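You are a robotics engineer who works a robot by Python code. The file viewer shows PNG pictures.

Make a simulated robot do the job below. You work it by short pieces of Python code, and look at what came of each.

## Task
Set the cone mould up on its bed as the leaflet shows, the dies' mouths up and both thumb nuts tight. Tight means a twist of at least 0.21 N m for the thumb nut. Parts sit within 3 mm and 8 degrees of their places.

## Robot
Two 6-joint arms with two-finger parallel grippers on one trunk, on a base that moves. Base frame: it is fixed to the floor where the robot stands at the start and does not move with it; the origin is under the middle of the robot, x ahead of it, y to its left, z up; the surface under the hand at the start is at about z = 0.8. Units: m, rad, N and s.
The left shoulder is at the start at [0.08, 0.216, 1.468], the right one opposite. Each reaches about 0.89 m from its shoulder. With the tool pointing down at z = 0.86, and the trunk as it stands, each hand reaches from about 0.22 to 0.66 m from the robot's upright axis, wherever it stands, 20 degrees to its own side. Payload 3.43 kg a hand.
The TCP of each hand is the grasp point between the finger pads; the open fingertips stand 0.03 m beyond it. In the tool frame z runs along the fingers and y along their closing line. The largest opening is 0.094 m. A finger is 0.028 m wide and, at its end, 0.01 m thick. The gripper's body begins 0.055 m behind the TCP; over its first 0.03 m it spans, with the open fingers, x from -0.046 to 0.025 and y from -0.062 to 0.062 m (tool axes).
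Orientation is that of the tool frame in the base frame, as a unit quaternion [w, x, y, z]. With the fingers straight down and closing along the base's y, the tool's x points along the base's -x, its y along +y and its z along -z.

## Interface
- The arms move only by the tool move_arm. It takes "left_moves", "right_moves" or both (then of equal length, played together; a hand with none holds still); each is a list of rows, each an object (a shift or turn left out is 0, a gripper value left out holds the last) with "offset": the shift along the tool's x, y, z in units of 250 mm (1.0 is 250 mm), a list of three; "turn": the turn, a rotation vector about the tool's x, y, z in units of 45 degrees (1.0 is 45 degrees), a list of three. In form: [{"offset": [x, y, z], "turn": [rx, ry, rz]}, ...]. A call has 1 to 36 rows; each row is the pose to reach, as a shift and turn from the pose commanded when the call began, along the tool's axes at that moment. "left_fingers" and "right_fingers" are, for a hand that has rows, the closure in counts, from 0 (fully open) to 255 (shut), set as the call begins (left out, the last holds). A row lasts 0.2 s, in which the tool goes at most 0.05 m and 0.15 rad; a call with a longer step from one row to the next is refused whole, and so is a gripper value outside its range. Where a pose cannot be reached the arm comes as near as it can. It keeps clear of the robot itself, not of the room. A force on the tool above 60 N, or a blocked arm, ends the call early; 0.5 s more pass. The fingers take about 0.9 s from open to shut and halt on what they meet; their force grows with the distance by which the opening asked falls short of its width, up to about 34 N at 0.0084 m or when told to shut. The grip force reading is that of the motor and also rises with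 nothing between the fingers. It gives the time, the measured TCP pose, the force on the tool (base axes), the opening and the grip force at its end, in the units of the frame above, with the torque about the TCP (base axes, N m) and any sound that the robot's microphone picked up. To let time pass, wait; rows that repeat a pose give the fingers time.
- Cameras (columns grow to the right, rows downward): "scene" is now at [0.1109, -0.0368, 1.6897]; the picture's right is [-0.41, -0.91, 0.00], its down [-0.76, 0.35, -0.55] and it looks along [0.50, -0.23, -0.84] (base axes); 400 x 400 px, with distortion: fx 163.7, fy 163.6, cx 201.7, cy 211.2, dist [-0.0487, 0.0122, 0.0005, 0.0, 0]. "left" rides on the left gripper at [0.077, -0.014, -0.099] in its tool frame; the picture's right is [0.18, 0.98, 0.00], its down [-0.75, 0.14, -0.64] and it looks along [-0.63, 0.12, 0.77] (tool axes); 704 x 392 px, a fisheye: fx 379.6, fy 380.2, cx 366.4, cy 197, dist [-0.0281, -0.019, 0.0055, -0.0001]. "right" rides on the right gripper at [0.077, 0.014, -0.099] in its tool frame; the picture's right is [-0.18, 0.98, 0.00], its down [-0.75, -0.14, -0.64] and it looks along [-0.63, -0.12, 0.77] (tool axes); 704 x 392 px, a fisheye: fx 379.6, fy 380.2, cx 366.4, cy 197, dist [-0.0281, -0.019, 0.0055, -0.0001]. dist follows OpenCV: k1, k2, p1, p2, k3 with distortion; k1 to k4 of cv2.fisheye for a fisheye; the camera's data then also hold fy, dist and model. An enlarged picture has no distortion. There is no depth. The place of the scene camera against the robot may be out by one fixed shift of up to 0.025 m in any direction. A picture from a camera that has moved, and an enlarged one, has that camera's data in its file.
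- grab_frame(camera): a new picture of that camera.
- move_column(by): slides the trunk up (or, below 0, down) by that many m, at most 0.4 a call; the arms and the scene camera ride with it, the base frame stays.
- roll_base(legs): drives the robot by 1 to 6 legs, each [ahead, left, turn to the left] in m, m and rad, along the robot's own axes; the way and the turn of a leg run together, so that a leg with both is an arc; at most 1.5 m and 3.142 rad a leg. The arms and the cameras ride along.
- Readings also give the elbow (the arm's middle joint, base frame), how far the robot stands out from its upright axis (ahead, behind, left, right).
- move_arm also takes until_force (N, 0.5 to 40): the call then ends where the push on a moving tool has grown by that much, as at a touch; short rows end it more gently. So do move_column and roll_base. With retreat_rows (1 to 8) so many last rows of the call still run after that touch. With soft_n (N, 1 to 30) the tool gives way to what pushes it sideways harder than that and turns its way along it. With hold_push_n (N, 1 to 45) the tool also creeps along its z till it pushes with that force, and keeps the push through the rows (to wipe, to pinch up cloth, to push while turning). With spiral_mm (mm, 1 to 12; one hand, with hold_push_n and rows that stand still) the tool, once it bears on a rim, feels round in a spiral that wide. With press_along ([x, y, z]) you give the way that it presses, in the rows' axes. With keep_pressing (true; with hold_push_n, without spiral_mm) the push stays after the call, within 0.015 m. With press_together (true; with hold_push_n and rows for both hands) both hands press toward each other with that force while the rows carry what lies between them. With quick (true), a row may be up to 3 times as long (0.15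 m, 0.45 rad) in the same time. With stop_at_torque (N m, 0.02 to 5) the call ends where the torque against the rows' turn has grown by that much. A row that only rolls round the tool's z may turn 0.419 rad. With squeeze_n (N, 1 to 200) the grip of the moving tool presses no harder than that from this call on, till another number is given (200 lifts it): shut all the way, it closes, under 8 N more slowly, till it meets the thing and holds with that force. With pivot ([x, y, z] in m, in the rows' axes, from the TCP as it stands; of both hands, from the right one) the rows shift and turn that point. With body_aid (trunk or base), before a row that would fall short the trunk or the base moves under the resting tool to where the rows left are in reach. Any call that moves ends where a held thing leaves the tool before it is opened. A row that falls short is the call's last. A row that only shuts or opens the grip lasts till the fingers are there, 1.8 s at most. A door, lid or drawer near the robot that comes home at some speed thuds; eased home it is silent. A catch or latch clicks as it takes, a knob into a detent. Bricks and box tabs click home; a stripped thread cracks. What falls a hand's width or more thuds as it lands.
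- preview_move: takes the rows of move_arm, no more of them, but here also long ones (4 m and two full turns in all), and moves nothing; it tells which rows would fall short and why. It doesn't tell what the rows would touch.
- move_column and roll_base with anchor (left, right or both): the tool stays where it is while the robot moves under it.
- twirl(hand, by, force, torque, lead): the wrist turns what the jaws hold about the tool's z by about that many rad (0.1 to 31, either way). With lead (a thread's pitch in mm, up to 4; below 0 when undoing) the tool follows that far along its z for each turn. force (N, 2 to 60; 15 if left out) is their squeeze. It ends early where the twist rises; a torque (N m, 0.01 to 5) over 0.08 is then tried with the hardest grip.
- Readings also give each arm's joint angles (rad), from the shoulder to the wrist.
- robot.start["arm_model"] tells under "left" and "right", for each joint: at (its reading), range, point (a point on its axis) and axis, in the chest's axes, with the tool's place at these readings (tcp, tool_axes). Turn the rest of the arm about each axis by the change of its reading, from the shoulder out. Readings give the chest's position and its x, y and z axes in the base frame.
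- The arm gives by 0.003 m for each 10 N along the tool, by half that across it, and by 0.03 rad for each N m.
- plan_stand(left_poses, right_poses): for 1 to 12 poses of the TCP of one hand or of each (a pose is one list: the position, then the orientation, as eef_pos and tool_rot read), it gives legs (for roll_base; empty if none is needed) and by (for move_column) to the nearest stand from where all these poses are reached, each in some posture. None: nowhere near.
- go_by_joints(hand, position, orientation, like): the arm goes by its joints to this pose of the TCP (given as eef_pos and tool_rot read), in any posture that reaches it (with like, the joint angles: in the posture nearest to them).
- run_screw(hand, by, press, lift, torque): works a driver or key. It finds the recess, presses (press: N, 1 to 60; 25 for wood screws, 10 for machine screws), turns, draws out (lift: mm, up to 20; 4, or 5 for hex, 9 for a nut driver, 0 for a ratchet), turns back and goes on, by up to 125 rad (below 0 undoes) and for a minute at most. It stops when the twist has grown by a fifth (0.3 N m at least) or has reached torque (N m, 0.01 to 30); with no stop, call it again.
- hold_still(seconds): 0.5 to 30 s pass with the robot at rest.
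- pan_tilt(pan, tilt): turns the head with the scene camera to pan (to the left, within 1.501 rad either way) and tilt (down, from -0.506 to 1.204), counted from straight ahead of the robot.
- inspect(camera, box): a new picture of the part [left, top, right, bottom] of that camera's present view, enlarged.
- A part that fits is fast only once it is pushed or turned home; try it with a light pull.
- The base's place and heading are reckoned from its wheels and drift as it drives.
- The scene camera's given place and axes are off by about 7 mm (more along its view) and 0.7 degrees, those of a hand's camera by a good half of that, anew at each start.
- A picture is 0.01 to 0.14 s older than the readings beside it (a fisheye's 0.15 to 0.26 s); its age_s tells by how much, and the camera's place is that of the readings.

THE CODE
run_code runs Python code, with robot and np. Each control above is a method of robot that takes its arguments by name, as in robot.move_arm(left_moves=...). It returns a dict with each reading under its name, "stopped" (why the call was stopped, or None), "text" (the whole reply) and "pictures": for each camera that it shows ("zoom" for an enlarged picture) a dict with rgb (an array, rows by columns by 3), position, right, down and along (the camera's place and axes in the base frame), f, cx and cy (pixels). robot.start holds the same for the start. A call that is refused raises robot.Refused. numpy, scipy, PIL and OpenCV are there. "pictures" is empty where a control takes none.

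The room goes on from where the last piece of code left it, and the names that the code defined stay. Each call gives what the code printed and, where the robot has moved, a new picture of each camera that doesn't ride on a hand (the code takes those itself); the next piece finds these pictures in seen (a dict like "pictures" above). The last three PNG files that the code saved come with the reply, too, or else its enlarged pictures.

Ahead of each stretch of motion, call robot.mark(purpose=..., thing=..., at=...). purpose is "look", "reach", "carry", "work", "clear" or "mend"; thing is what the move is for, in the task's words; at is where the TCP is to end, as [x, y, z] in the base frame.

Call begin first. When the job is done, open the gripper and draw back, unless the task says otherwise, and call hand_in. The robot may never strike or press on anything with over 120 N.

Request:
begin()

```text
The code runs in /workdir/runs/start0.
t: 0.0
left_eef_pos: [0.4977, -0.0618, 1.051]
left_tool_rot: [0.0, 0.0, 1.0, -0.001]
left_contact_force: [0.7, 0.5, 0.8]
left_torque: [-0.01, 0.02, -0.01]
left_opening: 0.094
left_grip_force: 0.0
left_joint angles: [-0.588, 0.468, 0.0, 1.52, 0.0, -1.988, 0.588]
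left_elbow: [0.2421, 0.1076, 1.1609]
right_eef_pos: [0.2967, -0.4039, 1.0]
right_tool_rot: [-0.001, 0.0, 1.0, 0.0]
right_contact_force: [1.0, 0.2, 0.0]
right_torque: [0.02, -0.02, -0.02]
right_opening: 0.0938
right_grip_force: 0.2
right_joint angles: [0.71, -0.147, 0.0, 2.155, 0.0, -2.007, -0.71]
right_elbow: [0.0663, -0.2047, 1.1039]
trunk travel left (down, up): [-0.799, 0.041]
robot x, y, heading: [0.0029, -0.0023, -0.0]
stands out: [0.551, 0.333, 0.312, 0.465]
chest position: [-0.0002, -0.0004, 1.4683]
chest axes: [[1.0, 0.0, -0.0002], [0.0, 1.0, 0.0001], [0.0002, -0.0001, 1.0]]
head pan, tilt: [-0.426, 0.988]
at 0 s; pictures: scene
```

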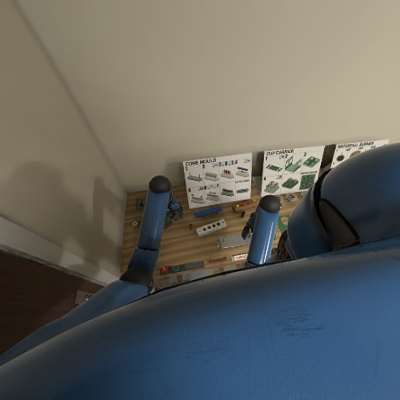

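```python
from PIL import Image
import cv2, json
def sv(p,name,s=1):
    im=Image.fromarray(np.asarray(p['rgb']).astype(np.uint8))
    if s!=1: im=im.resize((int(im.width*s),int(im.height*s)),Image.LANCZOS)
    im.save(name)
print(robot.start.keys())
r=robot.inspect(camera='scene',box=[178,148,258,212])
print(r['text']); print({k:v for k,v in r['pictures']['zoom'].items() if k!='rgb'}, r['pictures']['zoom']['rgb'].shape)
sv(r['pictures']['zoom'],'a.png')
r=robot.grab_frame(camera='left'); L0=r['pictures']['left']; sv(L0,'b.png',1.5)
print({k:v for k,v in L0.items() if k!='rgb'})
r=robot.grab_frame(camera='right'); R0=r['pictures']['right']; sv(R0,'c.png',1.5)
print(robot.start['arm_model'])
```

```text
dict_keys(['stopped', 'text', 't', 'left_eef_pos', 'left_tool_rot', 'left_contact_force', 'left_torque', 'left_opening', 'left_grip_force', 'left_joint angles', 'left_elbow', 'right_eef_pos', 'right_tool_rot', 'right_contact_force', 'right_torque', 'right_opening', 'right_grip_force', 'right_joint angles', 'right_elbow', 'trunk travel left (down, up)', 'robot x, y, heading', 'stands out', 'chest position', 'chest axes', 'head pan, tilt', 'pictures', 'arm_model'])
4.94 times; it has an f, cx and cy of its own
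{'position': array([ 0.1109, -0.0368,  1.6897]), 'right': array([-0.4137, -0.9104,  0.    ]), 'down': array([-0.7606,  0.3456, -0.5496]), 'along': array([ 0.5004, -0.2274, -0.8354]), 'f': 809.4, 'cx': 118.0, 'cy': 356.3, 'age_s': 0.019} (400, 400, 3)
{'position': array([ 0.4197, -0.0776,  1.151 ]), 'right': array([-1.831e-01,  9.831e-01, -6.000e-04]), 'down': array([0.7538, 0.1408, 0.6419]), 'along': array([ 0.6311,  0.1172, -0.7668]), 'f': 379.6, 'cx': 366.4, 'cy': 197.0, 'fy': 380.2, 'dist': array([-0.0281, -0.019 ,  0.0055, -0.0001]), 'model': 'fisheye', 'age_s': 0.238}
{'left': {'at': [-0.588, 0.46775, 0.0, 1.52036, 0.0, -1.98793, 0.588], 'range': [[-1.8675, 1.8675], [-1.15192, 2.16421], [0.0, 0.0], [0.03491, 2.56563], [-2.86234, 2.86234], [-2.00713, 2.00713], [-3.00197, 3.00197]], 'point': [[0.0797, 0.2158, 0.1021], [0.0797, 0.2158, 0.0002], [0.1205, 0.1886, -0.0968], [0.2432, 0.1068, -0.3066], [0.333, 0.0469, -0.2992], [0.4973, -0.0626, -0.2117], [0.4973, -0.0626, -0.2817]], 'axis': [[-0.0002, 0.0001, 1.0], [-0.5547, -0.832, 0.0], [0.0, 0.0, 0.0], [-0.5547, -0.832, 0.0], [-0.7606, 0.5071, -0.4054], [-0.5547, -0.832, -0.0001], [-0.0002, 0.0001, 1.0]], 'slides': [False, False, False, False, False, False, False], 'tcp': [0.4973, -0.0626, -0.4167], 'tool_axes': [[-1.0, 0.0, -0.0002], [0.0, 1.0, -0.0001], [0.0002, -0.0001, -1.0]]}, 'right': {'at': [0.71017, -0.14626, 0.0, 2.15461, -0.0007, -2.00783, -0.71122], 'range': [[-1.8675, 1.8675], [-1.15192, 2.16421], [0.0, 0.0], [0.03491, 2.56563], [-2.86234, 2.86234], [-2.00713, 2.00713], [-3.00197, 3.00197]], 'point': [[0.0797, -0.2155, 0.1021], [0.0797, -0.2155, 0.0002], [0.0678, -0.2052, -0.1073], [0.0675, -0.205, -0.3637], [0.1492, -0.2752, -0.3542], [0.2975, -0.4027, -0.2626], [0.2975, -0.4028, -0.3326]], 'axis': [[0.0002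, -0.0001, -1.0], [-0.652, -0.7582, 0.0], [0.0, 0.0, 0.0], [-0.652, -0.7582, 0.0], [0.6867, -0.5905, 0.4239], [-0.6522, -0.758, 0.0006], [0.0002, -0.001, -1.0]], 'slides': [False, False, False, False, False, False, False], 'tcp': [0.2975, -0.4029, -0.4676], 'tool_axes': [[-1.0, -0.0006, -0.0002], [-0.0006, 1.0, -0.001], [0.0002, -0.001, -1.0]]}}
at 0 s; pictures: a.png, b.png, c.png
```

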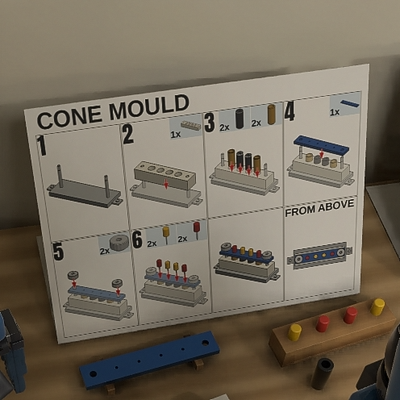

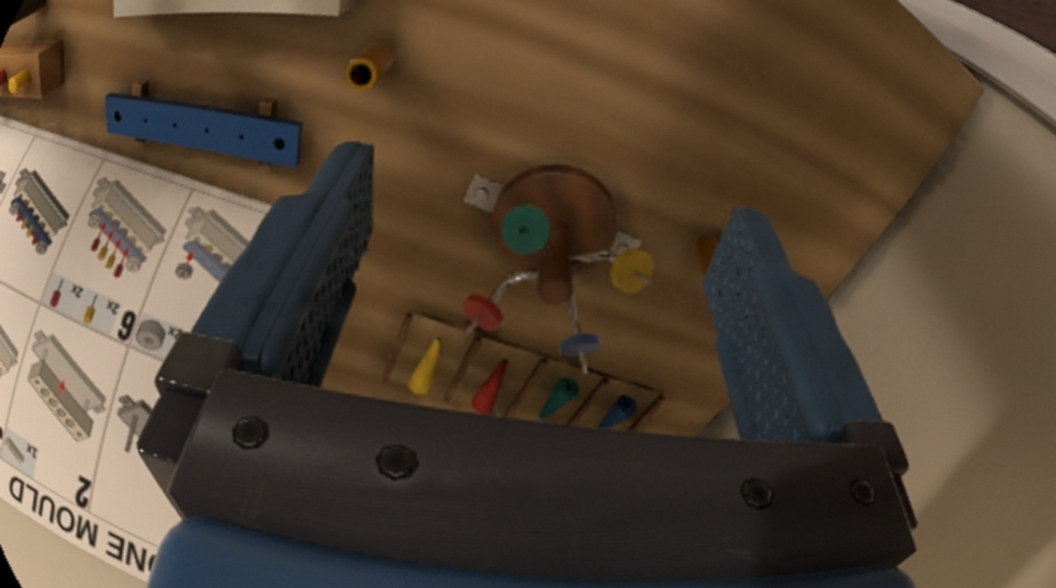

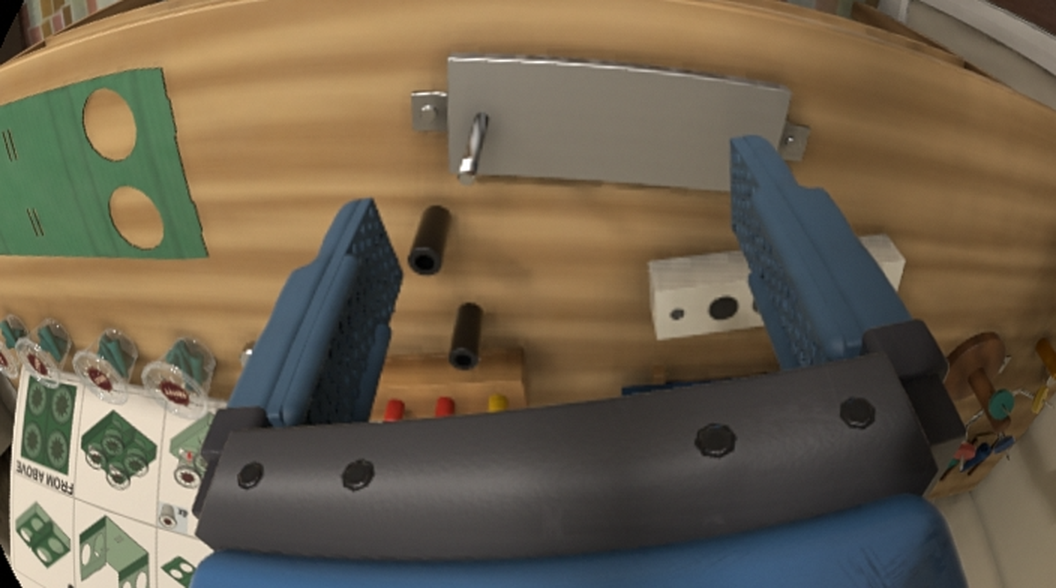

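```python
def zoom(cam,box,name=None,s=1):
    p=robot.inspect(camera=cam,box=box)['pictures']['zoom']
    if name: sv(p,name,s)
    return p
def avgzoom(cam,box,n=6):
    ps=[zoom(cam,box) for i in range(n)]
    p=dict(ps[0]); p['rgb']=np.mean([q['rgb'] for q in ps],axis=0); return p
p=avgzoom('scene',[182,160,218,196]); sv(p,'a.png',2.5)
p=avgzoom('scene',[216,156,252,192]); sv(p,'b.png',2.5)
p=avgzoom('scene',[184,175,222,213]); sv(p,'c.png',2.5)
print(p['f'])
```

```text
1718.3
at 0 s; pictures: a.png, b.png, c.png
```

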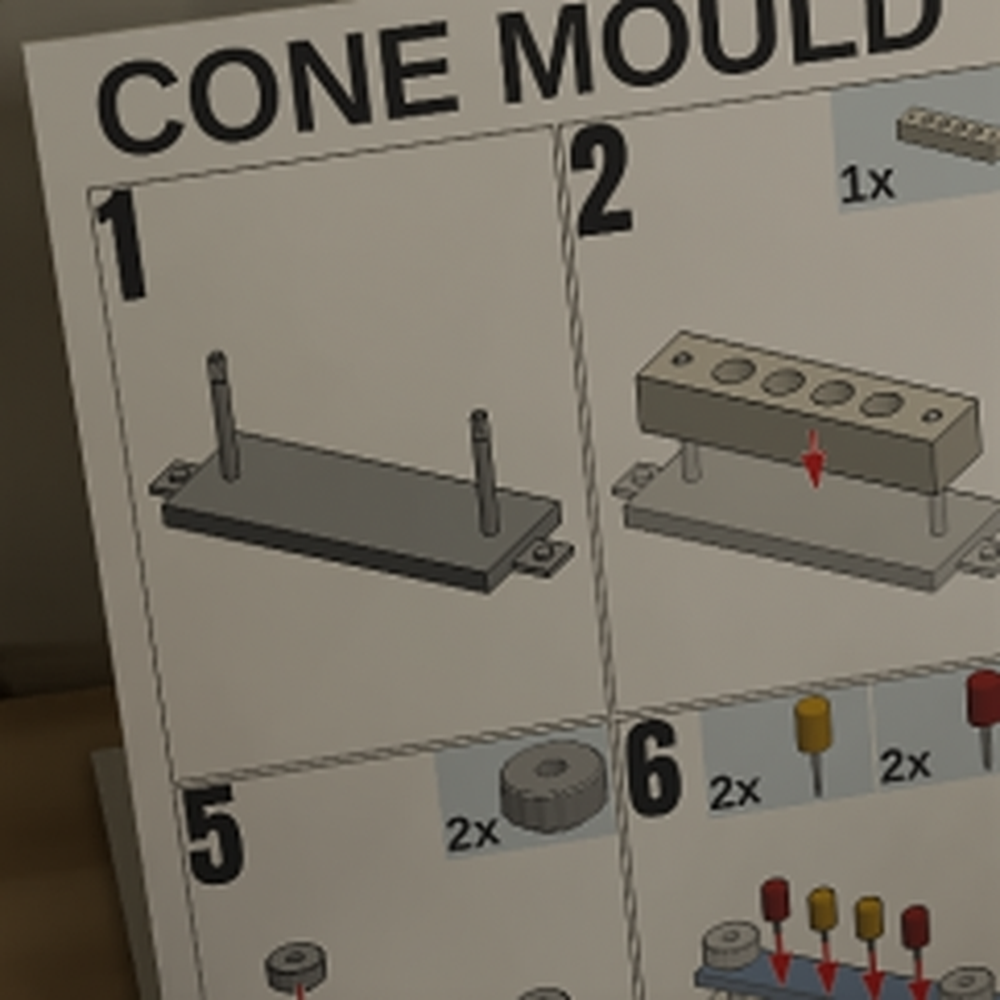

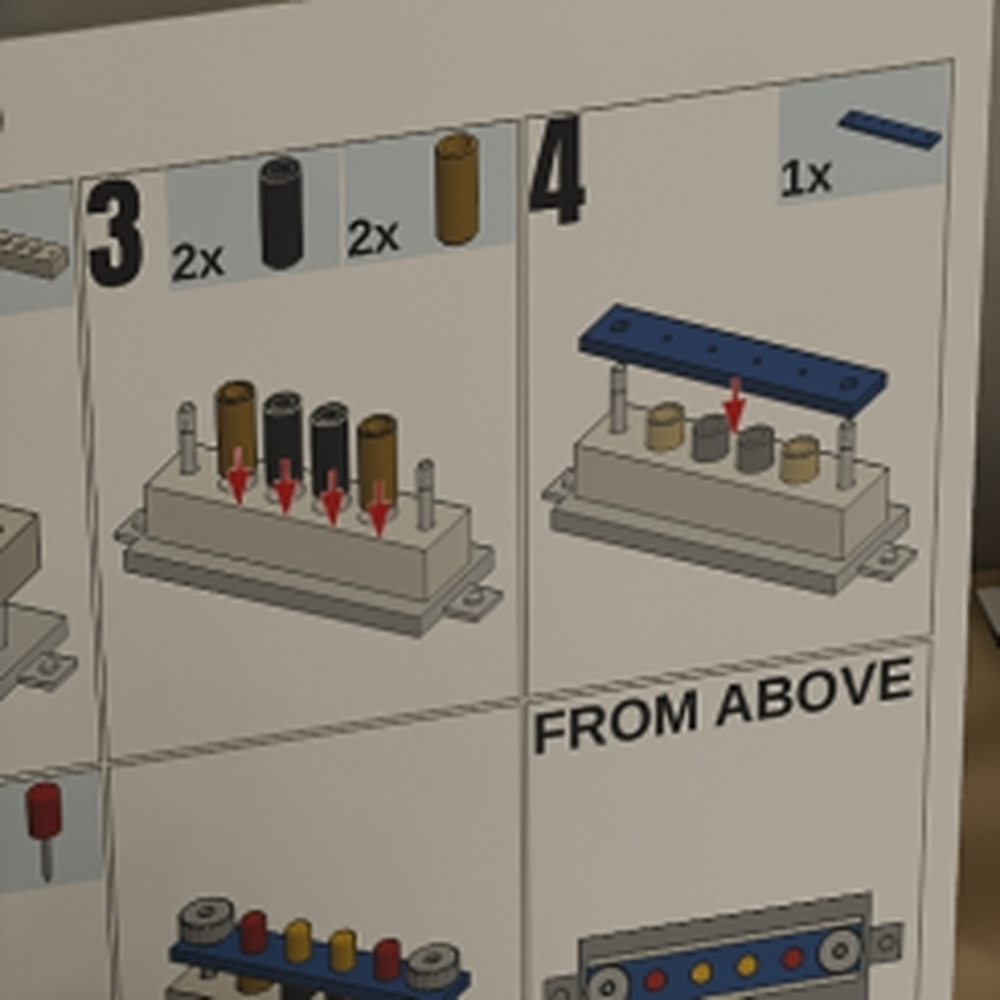

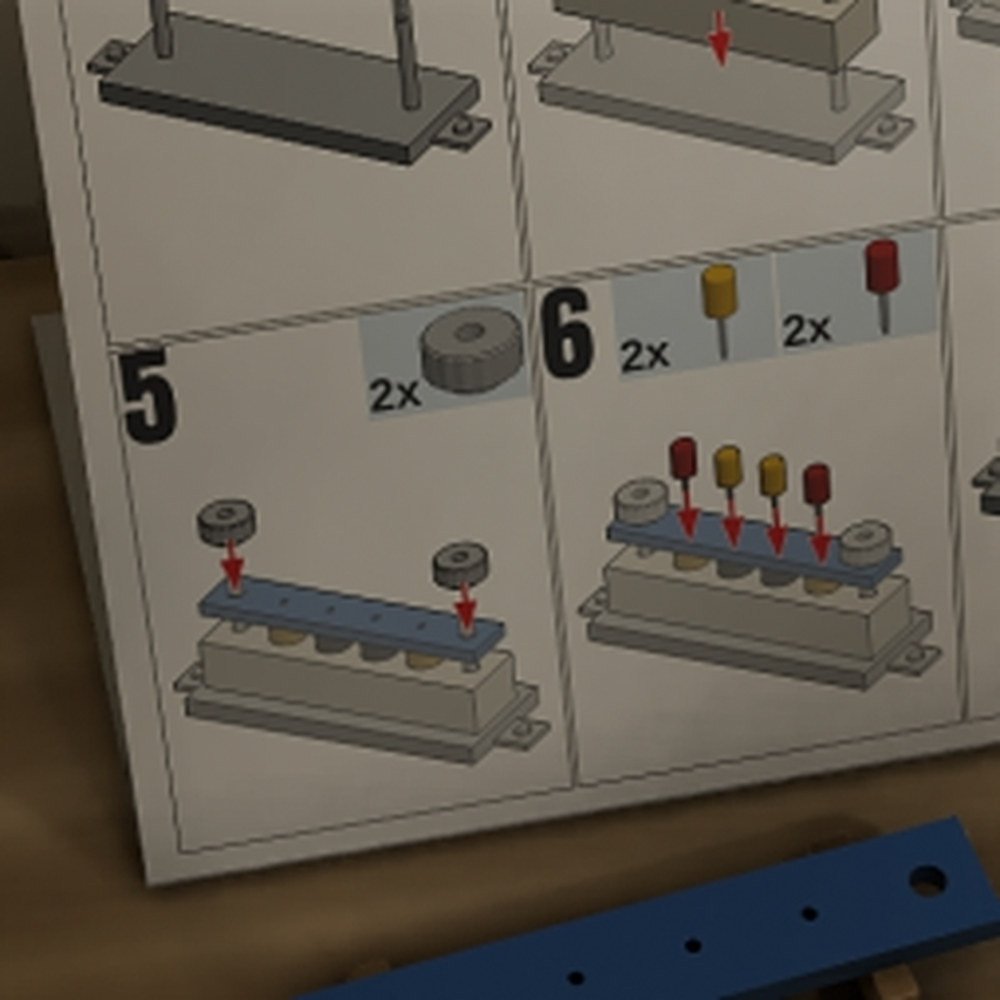

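```python
p=avgzoom('scene',[216,175,252,211]); sv(p,'a.png',2.5)
S1=avgzoom('scene',[180,195,246,261]); sv(S1,'b.png',2.5)
S2=avgzoom('scene',[115,140,315,290]); sv(S2,'c.png',2.5)
```

```text
at 0 s; pictures: a.png, b.png, c.png
```

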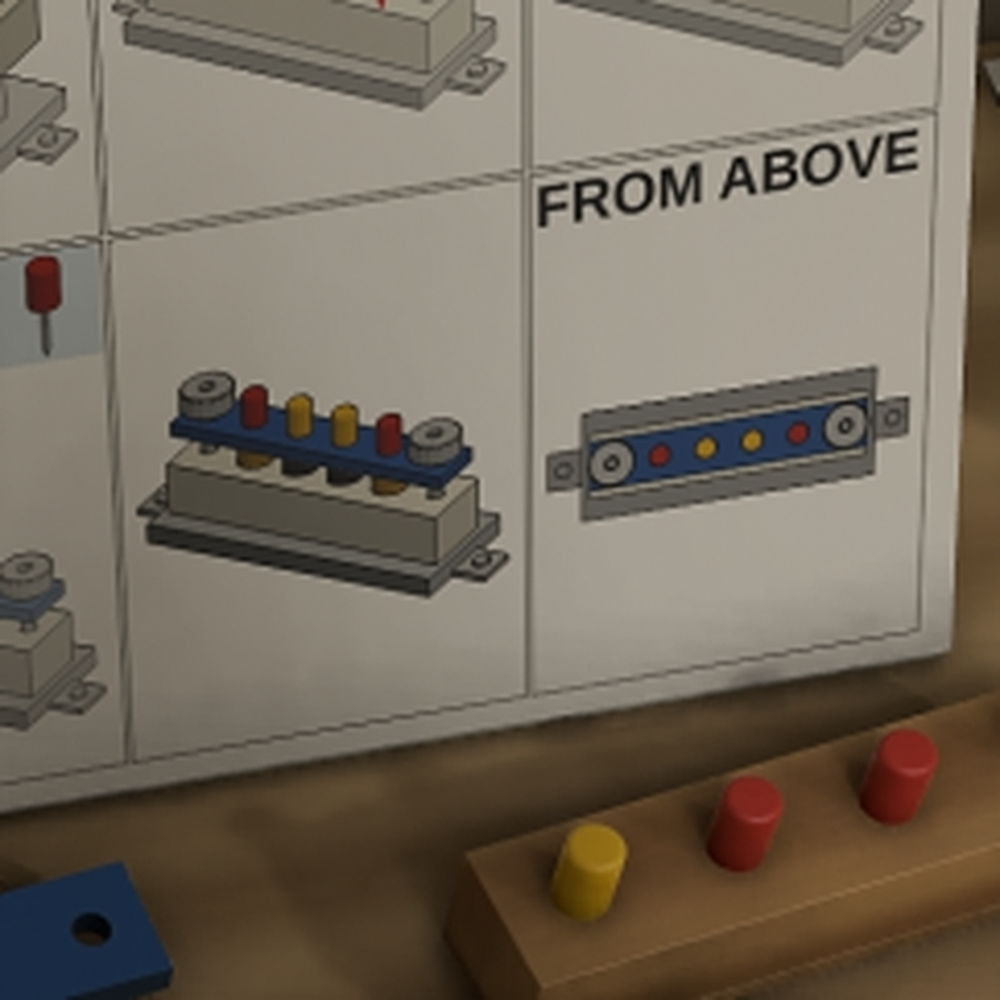

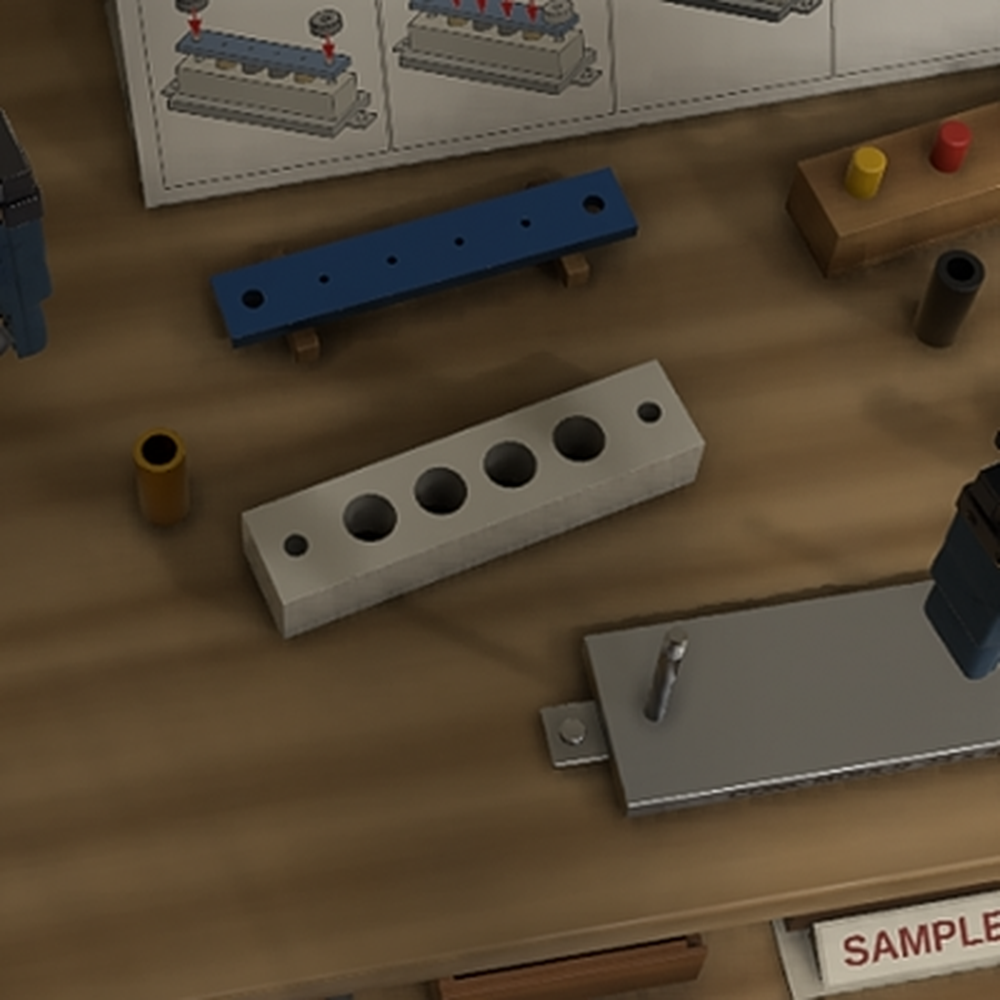

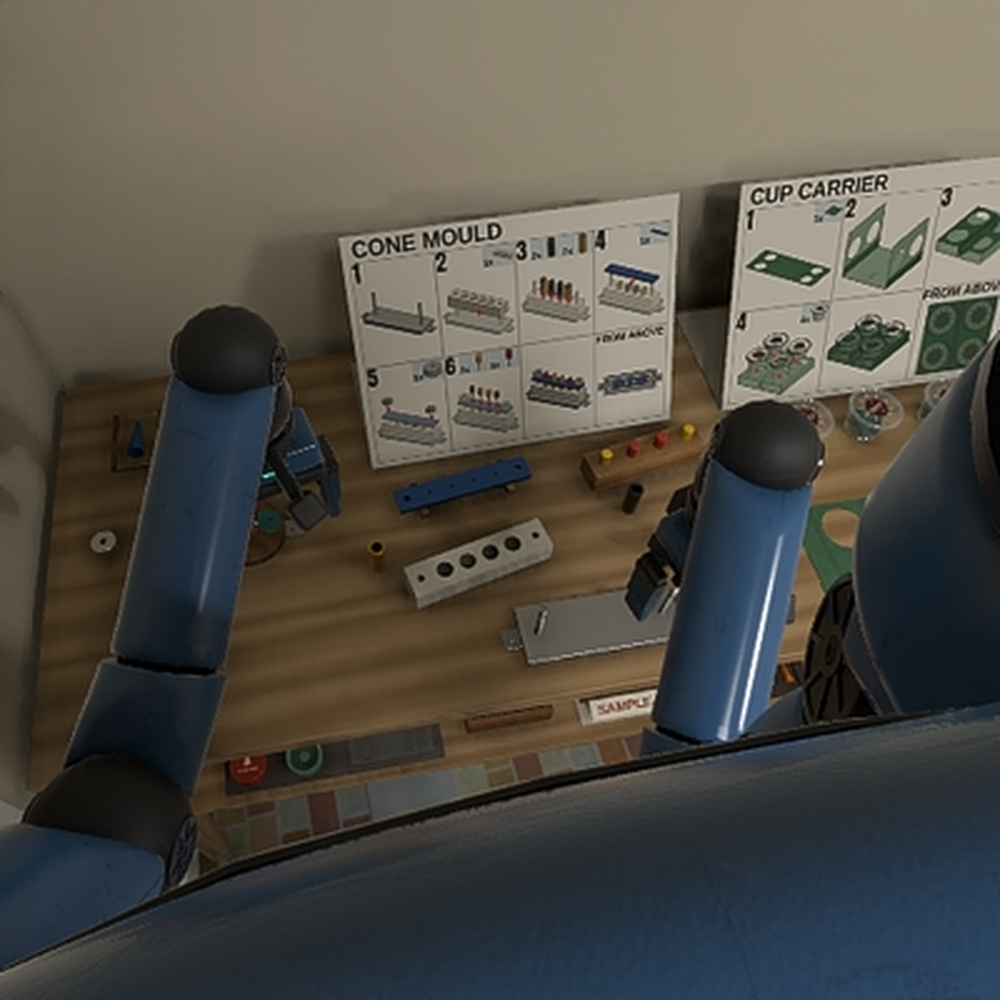

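```python
from scipy.spatial.transform import Rotation as Rot
from scipy.optimize import least_squares
np.set_printoptions(precision=4,suppress=True,linewidth=160)
def axes(p):
    M=np.array([p['right'],p['down'],p['along']],float).T
    U,_,Vt=np.linalg.svd(M); return U@Vt
def raycam(p,u,v):
    fy=p.get('fy',p['f'])
    K=np.array([[p['f'],0,p['cx']],[0,fy,p['cy']],[0,0,1]],float)
    pt=np.array([[[u,v]]],float)
    if p.get('model')=='fisheye':
        x=(u-p['cx'])/p['f']; y=(v-p['cy'])/fy; td=np.hypot(x,y); k=p['dist']; t=td
        for i in range(30): t=td/(1+k[0]*t**2+k[1]*t**4+k[2]*t**6+k[3]*t**8)
        s=np.sin(t)/max(td,1e-9); return np.array([x*s,y*s,np.cos(t)])
    elif p.get('dist') is not None:
        x,y=cv2.undistortPoints(pt,K,np.array(p['dist'],float))[0,0]
    else: x=(u-p['cx'])/p['f']; y=(v-p['cy'])/fy
    d=np.array([x,y,1.]); return d/np.linalg.norm(d)
def ray(p,u,v,s=1):
    u=(u+.5)/s-.5; v=(v+.5)/s-.5
    return np.array(p['position'],float),axes(p)@raycam(p,u,v)
def onz(p,u,v,z,s=1):
    o,d=ray(p,u,v,s); return o+d*(z-o[2])/d[2]
def proj(p,X,s=1):
    c=(np.atleast_2d(X)-p['position'])@axes(p); fy=p.get('fy',p['f'])
    if p.get('model')=='fisheye':
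        r=np.hypot(c[:,0],c[:,1]); t=np.arctan2(r,c[:,2]); k=p['dist']; td=t*(1+k[0]*t**2+k[1]*t**4+k[2]*t**6+k[3]*t**8)
        x=c[:,0]/r*td; y=c[:,1]/r*td
    else:
        x=c[:,0]/c[:,2]; y=c[:,1]/c[:,2]
        if p.get('dist') is not None:
            k=p['dist']; r2=x*x+y*y; g=1+k[0]*r2+k[1]*r2**2+k[4]*r2**3
            x,y=x*g+2*k[2]*x*y+k[3]*(r2+2*x*x), y*g+k[2]*(r2+2*y*y)+2*k[3]*x*y
    o=(np.c_[x*p['f']+p['cx'],y*fy+p['cy']]+.5)*s-.5
    return o[0] if np.ndim(X)==1 else o
def tri(*rays):
    A=np.zeros((3,3));b=np.zeros(3)
    for o,d in rays:
        P=np.eye(3)-np.outer(d,d);A+=P;b+=P@o
    X=np.linalg.solve(A,b)
    return X,[round(float(np.linalg.norm(np.cross(X-o,d))),4) for o,d in rays]
SC=robot.start['pictures']['scene']
for n,(u,v) in dict(nutL=(103,542),brass=(377,565),black=(630,508),bedL=(510,640),bedR=(790,610),lf0=(372,468),lf1=(668,420),corner=(62,390),front0=(200,765),front1=(650,678),rack0=(593,490),wallL=(30,790)).items():
    print(n,onz(S2,u,v,0.8,2.5))
print('brass2',onz(L0,712,245,0.8,1.5),'brass1',onz(L0,380,55,0.8,1.5),'tree',onz(L0,555,215,0.8,1.5))
print('black',onz(R0,436,220,0.8,1.5),onz(R0,469,313,0.8,1.5),'nut?',onz(R0,250,352,0.8,1.5))
R1=avgzoom('right',[260,10,560,177],3); sv(R1,'a.png',2)
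R2=avgzoom('right',[140,120,440,287],3); sv(R2,'b.png',2)
L1=avgzoom('left',[260,90,560,257],3); sv(L1,'c.png',2)
print({k:v for k,v in R1.items() if k!='rgb'},R1['rgb'].shape)
```

```text
nutL [0.7332 0.1407 0.8   ]
brass [ 0.5586 -0.1644  0.8   ]
black [ 0.4991 -0.4972  0.8   ]
bedL [ 0.4017 -0.2699  0.8   ]
bedR [ 0.2958 -0.5956  0.8   ]
lf0 [ 0.6974 -0.2139  0.8   ]
lf1 [ 0.6008 -0.624   0.8   ]
corner [1.0093 0.1428 0.8   ]
front0 [0.4133 0.102  0.8   ]
front1 [ 0.294 -0.395  0.8  ]
rack0 [ 0.5433 -0.4676  0.8   ]
wallL [0.463  0.2738 0.8   ]
brass2 [0.6355 0.0896 0.8   ] brass1 [ 0.5308 -0.168   0.8   ] tree [ 0.6331 -0.0342  0.8   ]
black [ 0.3928 -0.4944  0.8   ] [ 0.472  -0.4947  0.8   ] nut? [ 0.4812 -0.6968  0.8   ]
{'position': array([ 0.221 , -0.3889,  1.0995]), 'right': array([ 0.1843,  0.9829, -0.0014]), 'down': array([ 0.7545, -0.1405,  0.6411]), 'along': array([ 0.6299, -0.1192, -0.7675]), 'f': 738.8, 'cx': 235.6, 'cy': 597.2, 'age_s': 0.24} (704, 704, 3)
at 0 s; pictures: a.png, b.png, c.png
```

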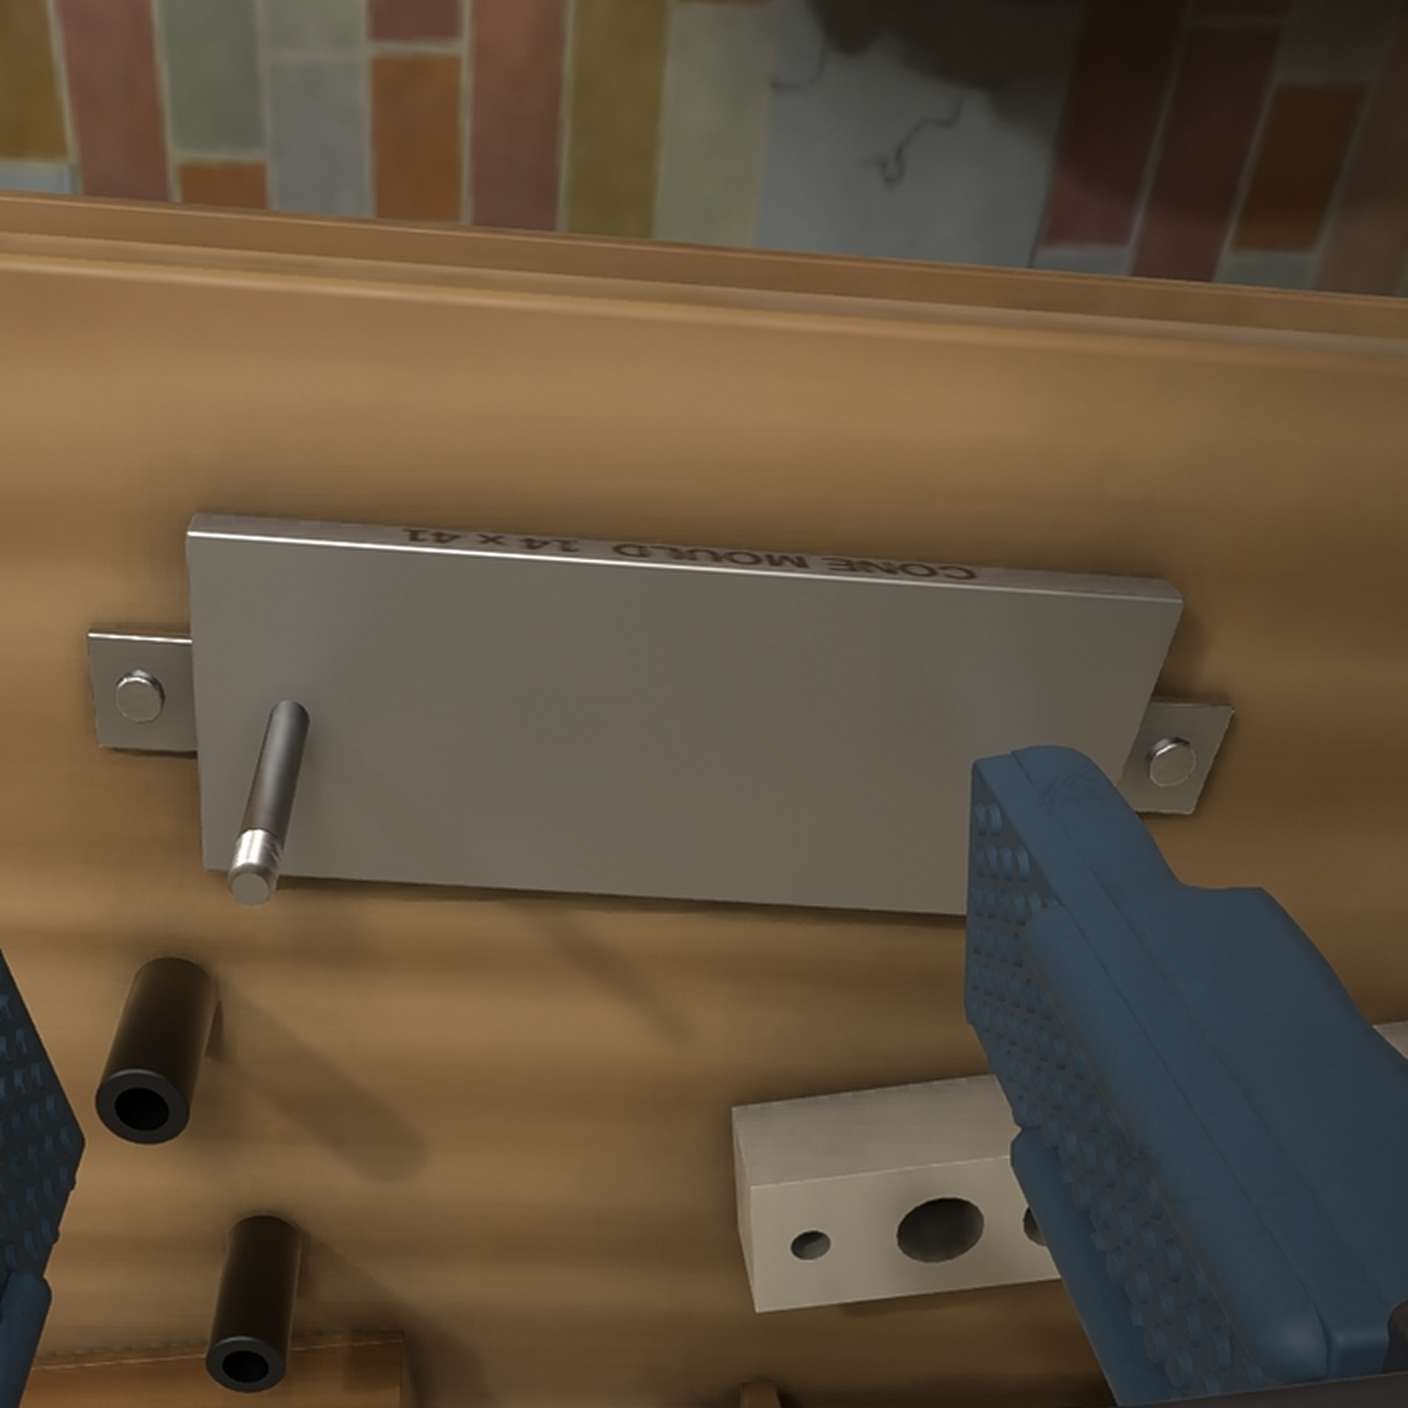

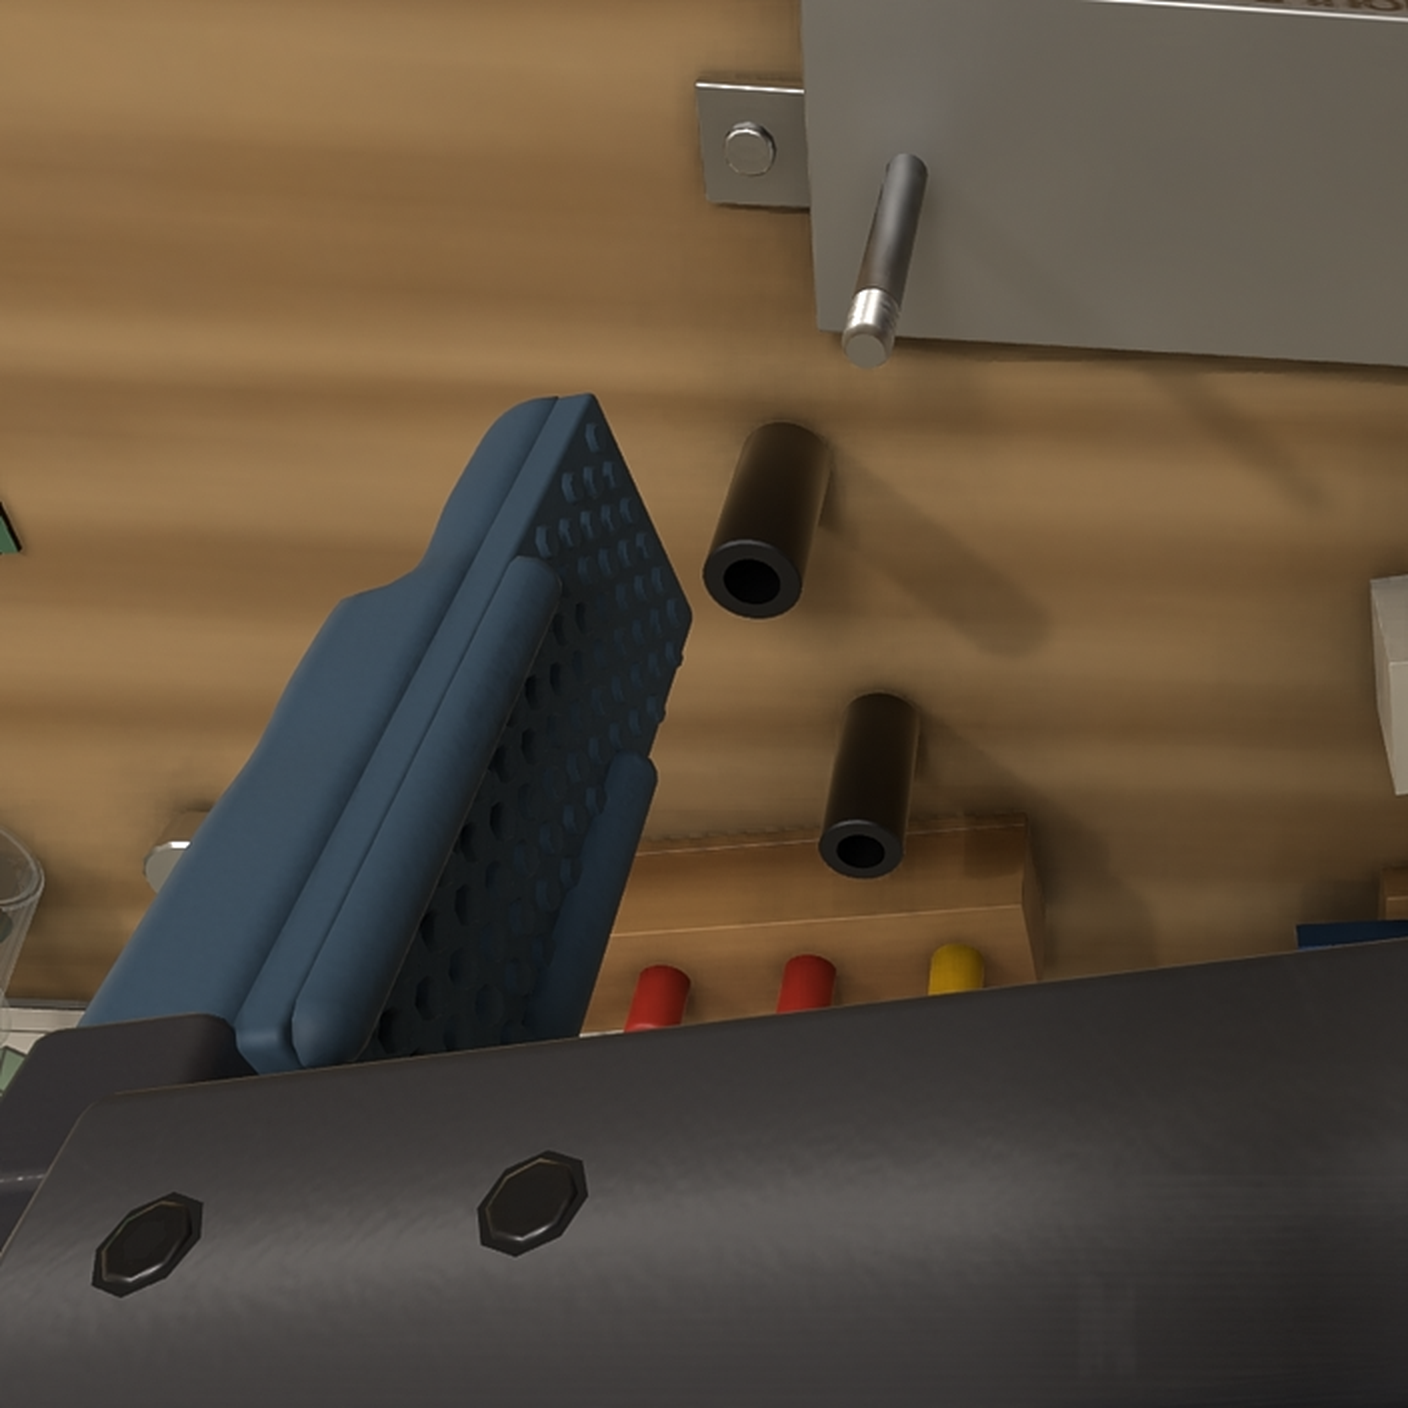

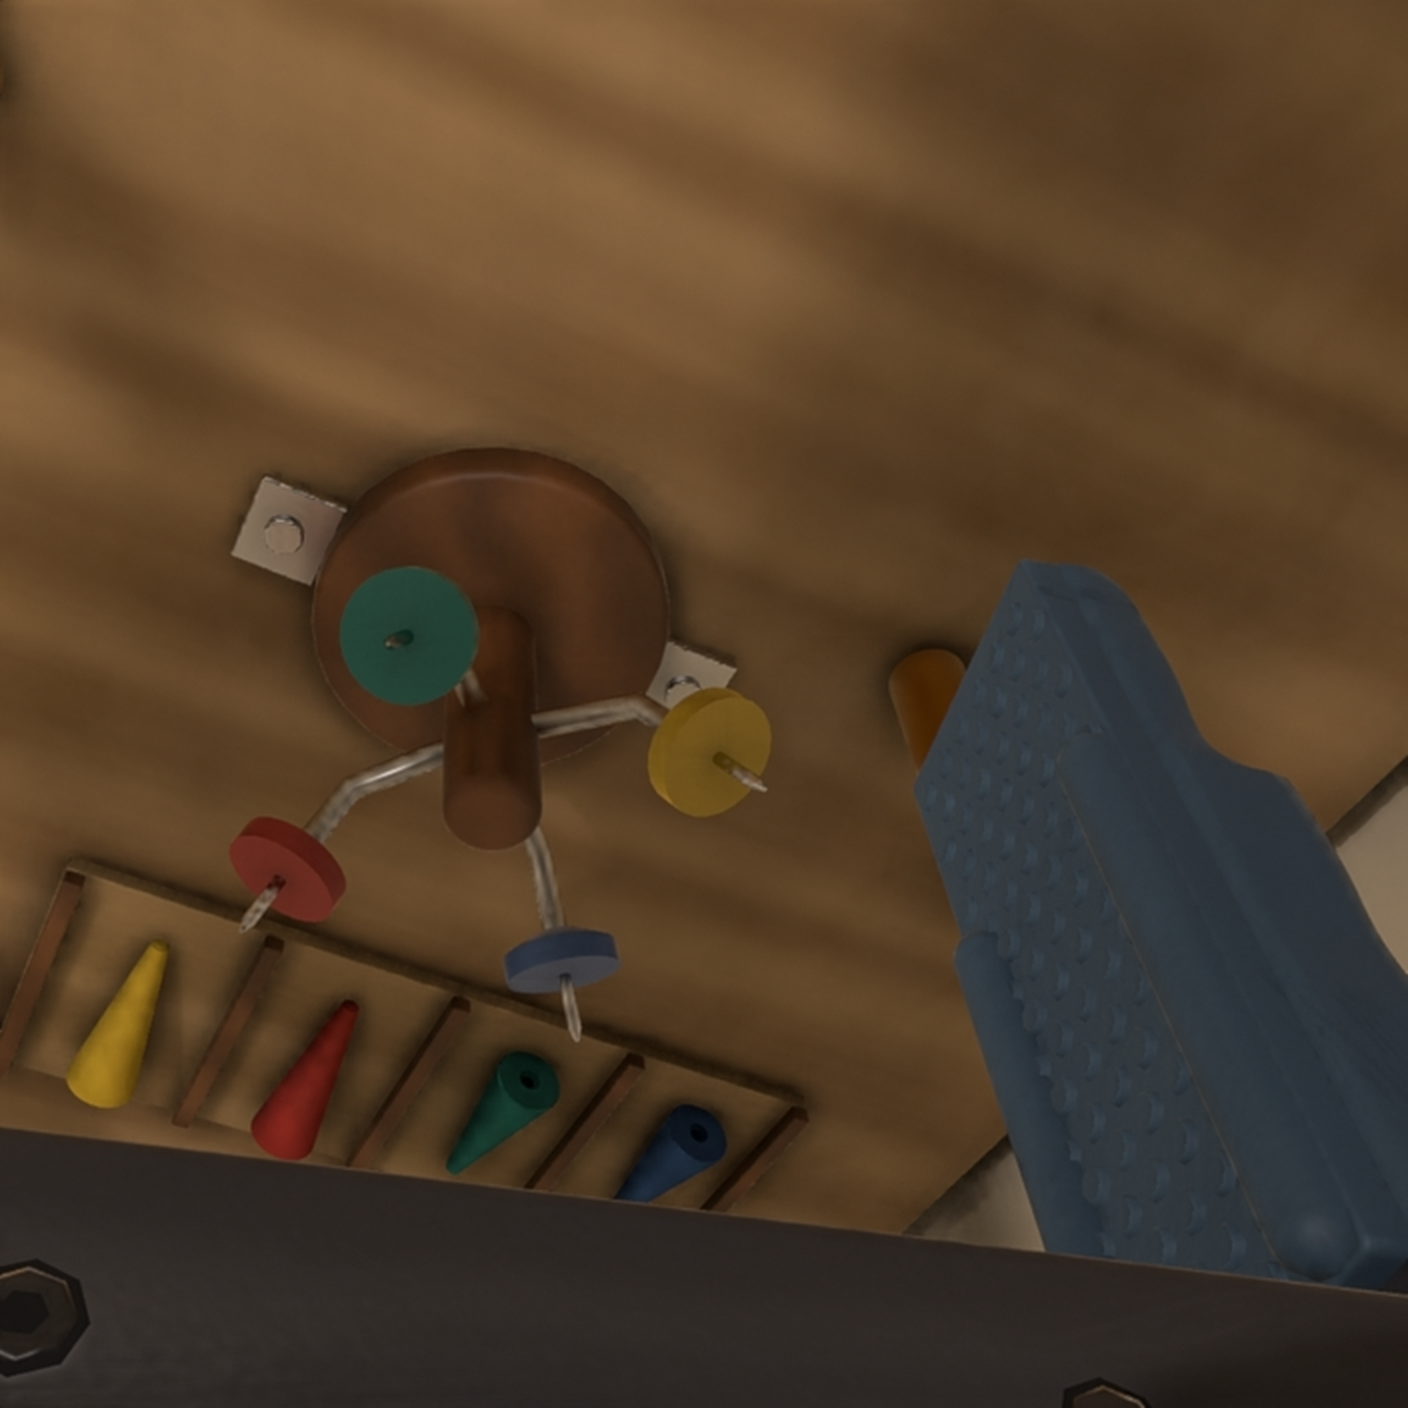

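```python
L2=avgzoom('left',[0,0,280,120],3); sv(L2,'a.png',2)
R3=avgzoom('right',[560,140,704,330],3); sv(R3,'b.png',2)
S3=avgzoom('scene',[120,185,186,251]); sv(S3,'c.png',2.5)
```

```text
at 0 s; pictures: a.png, b.png, c.png
```

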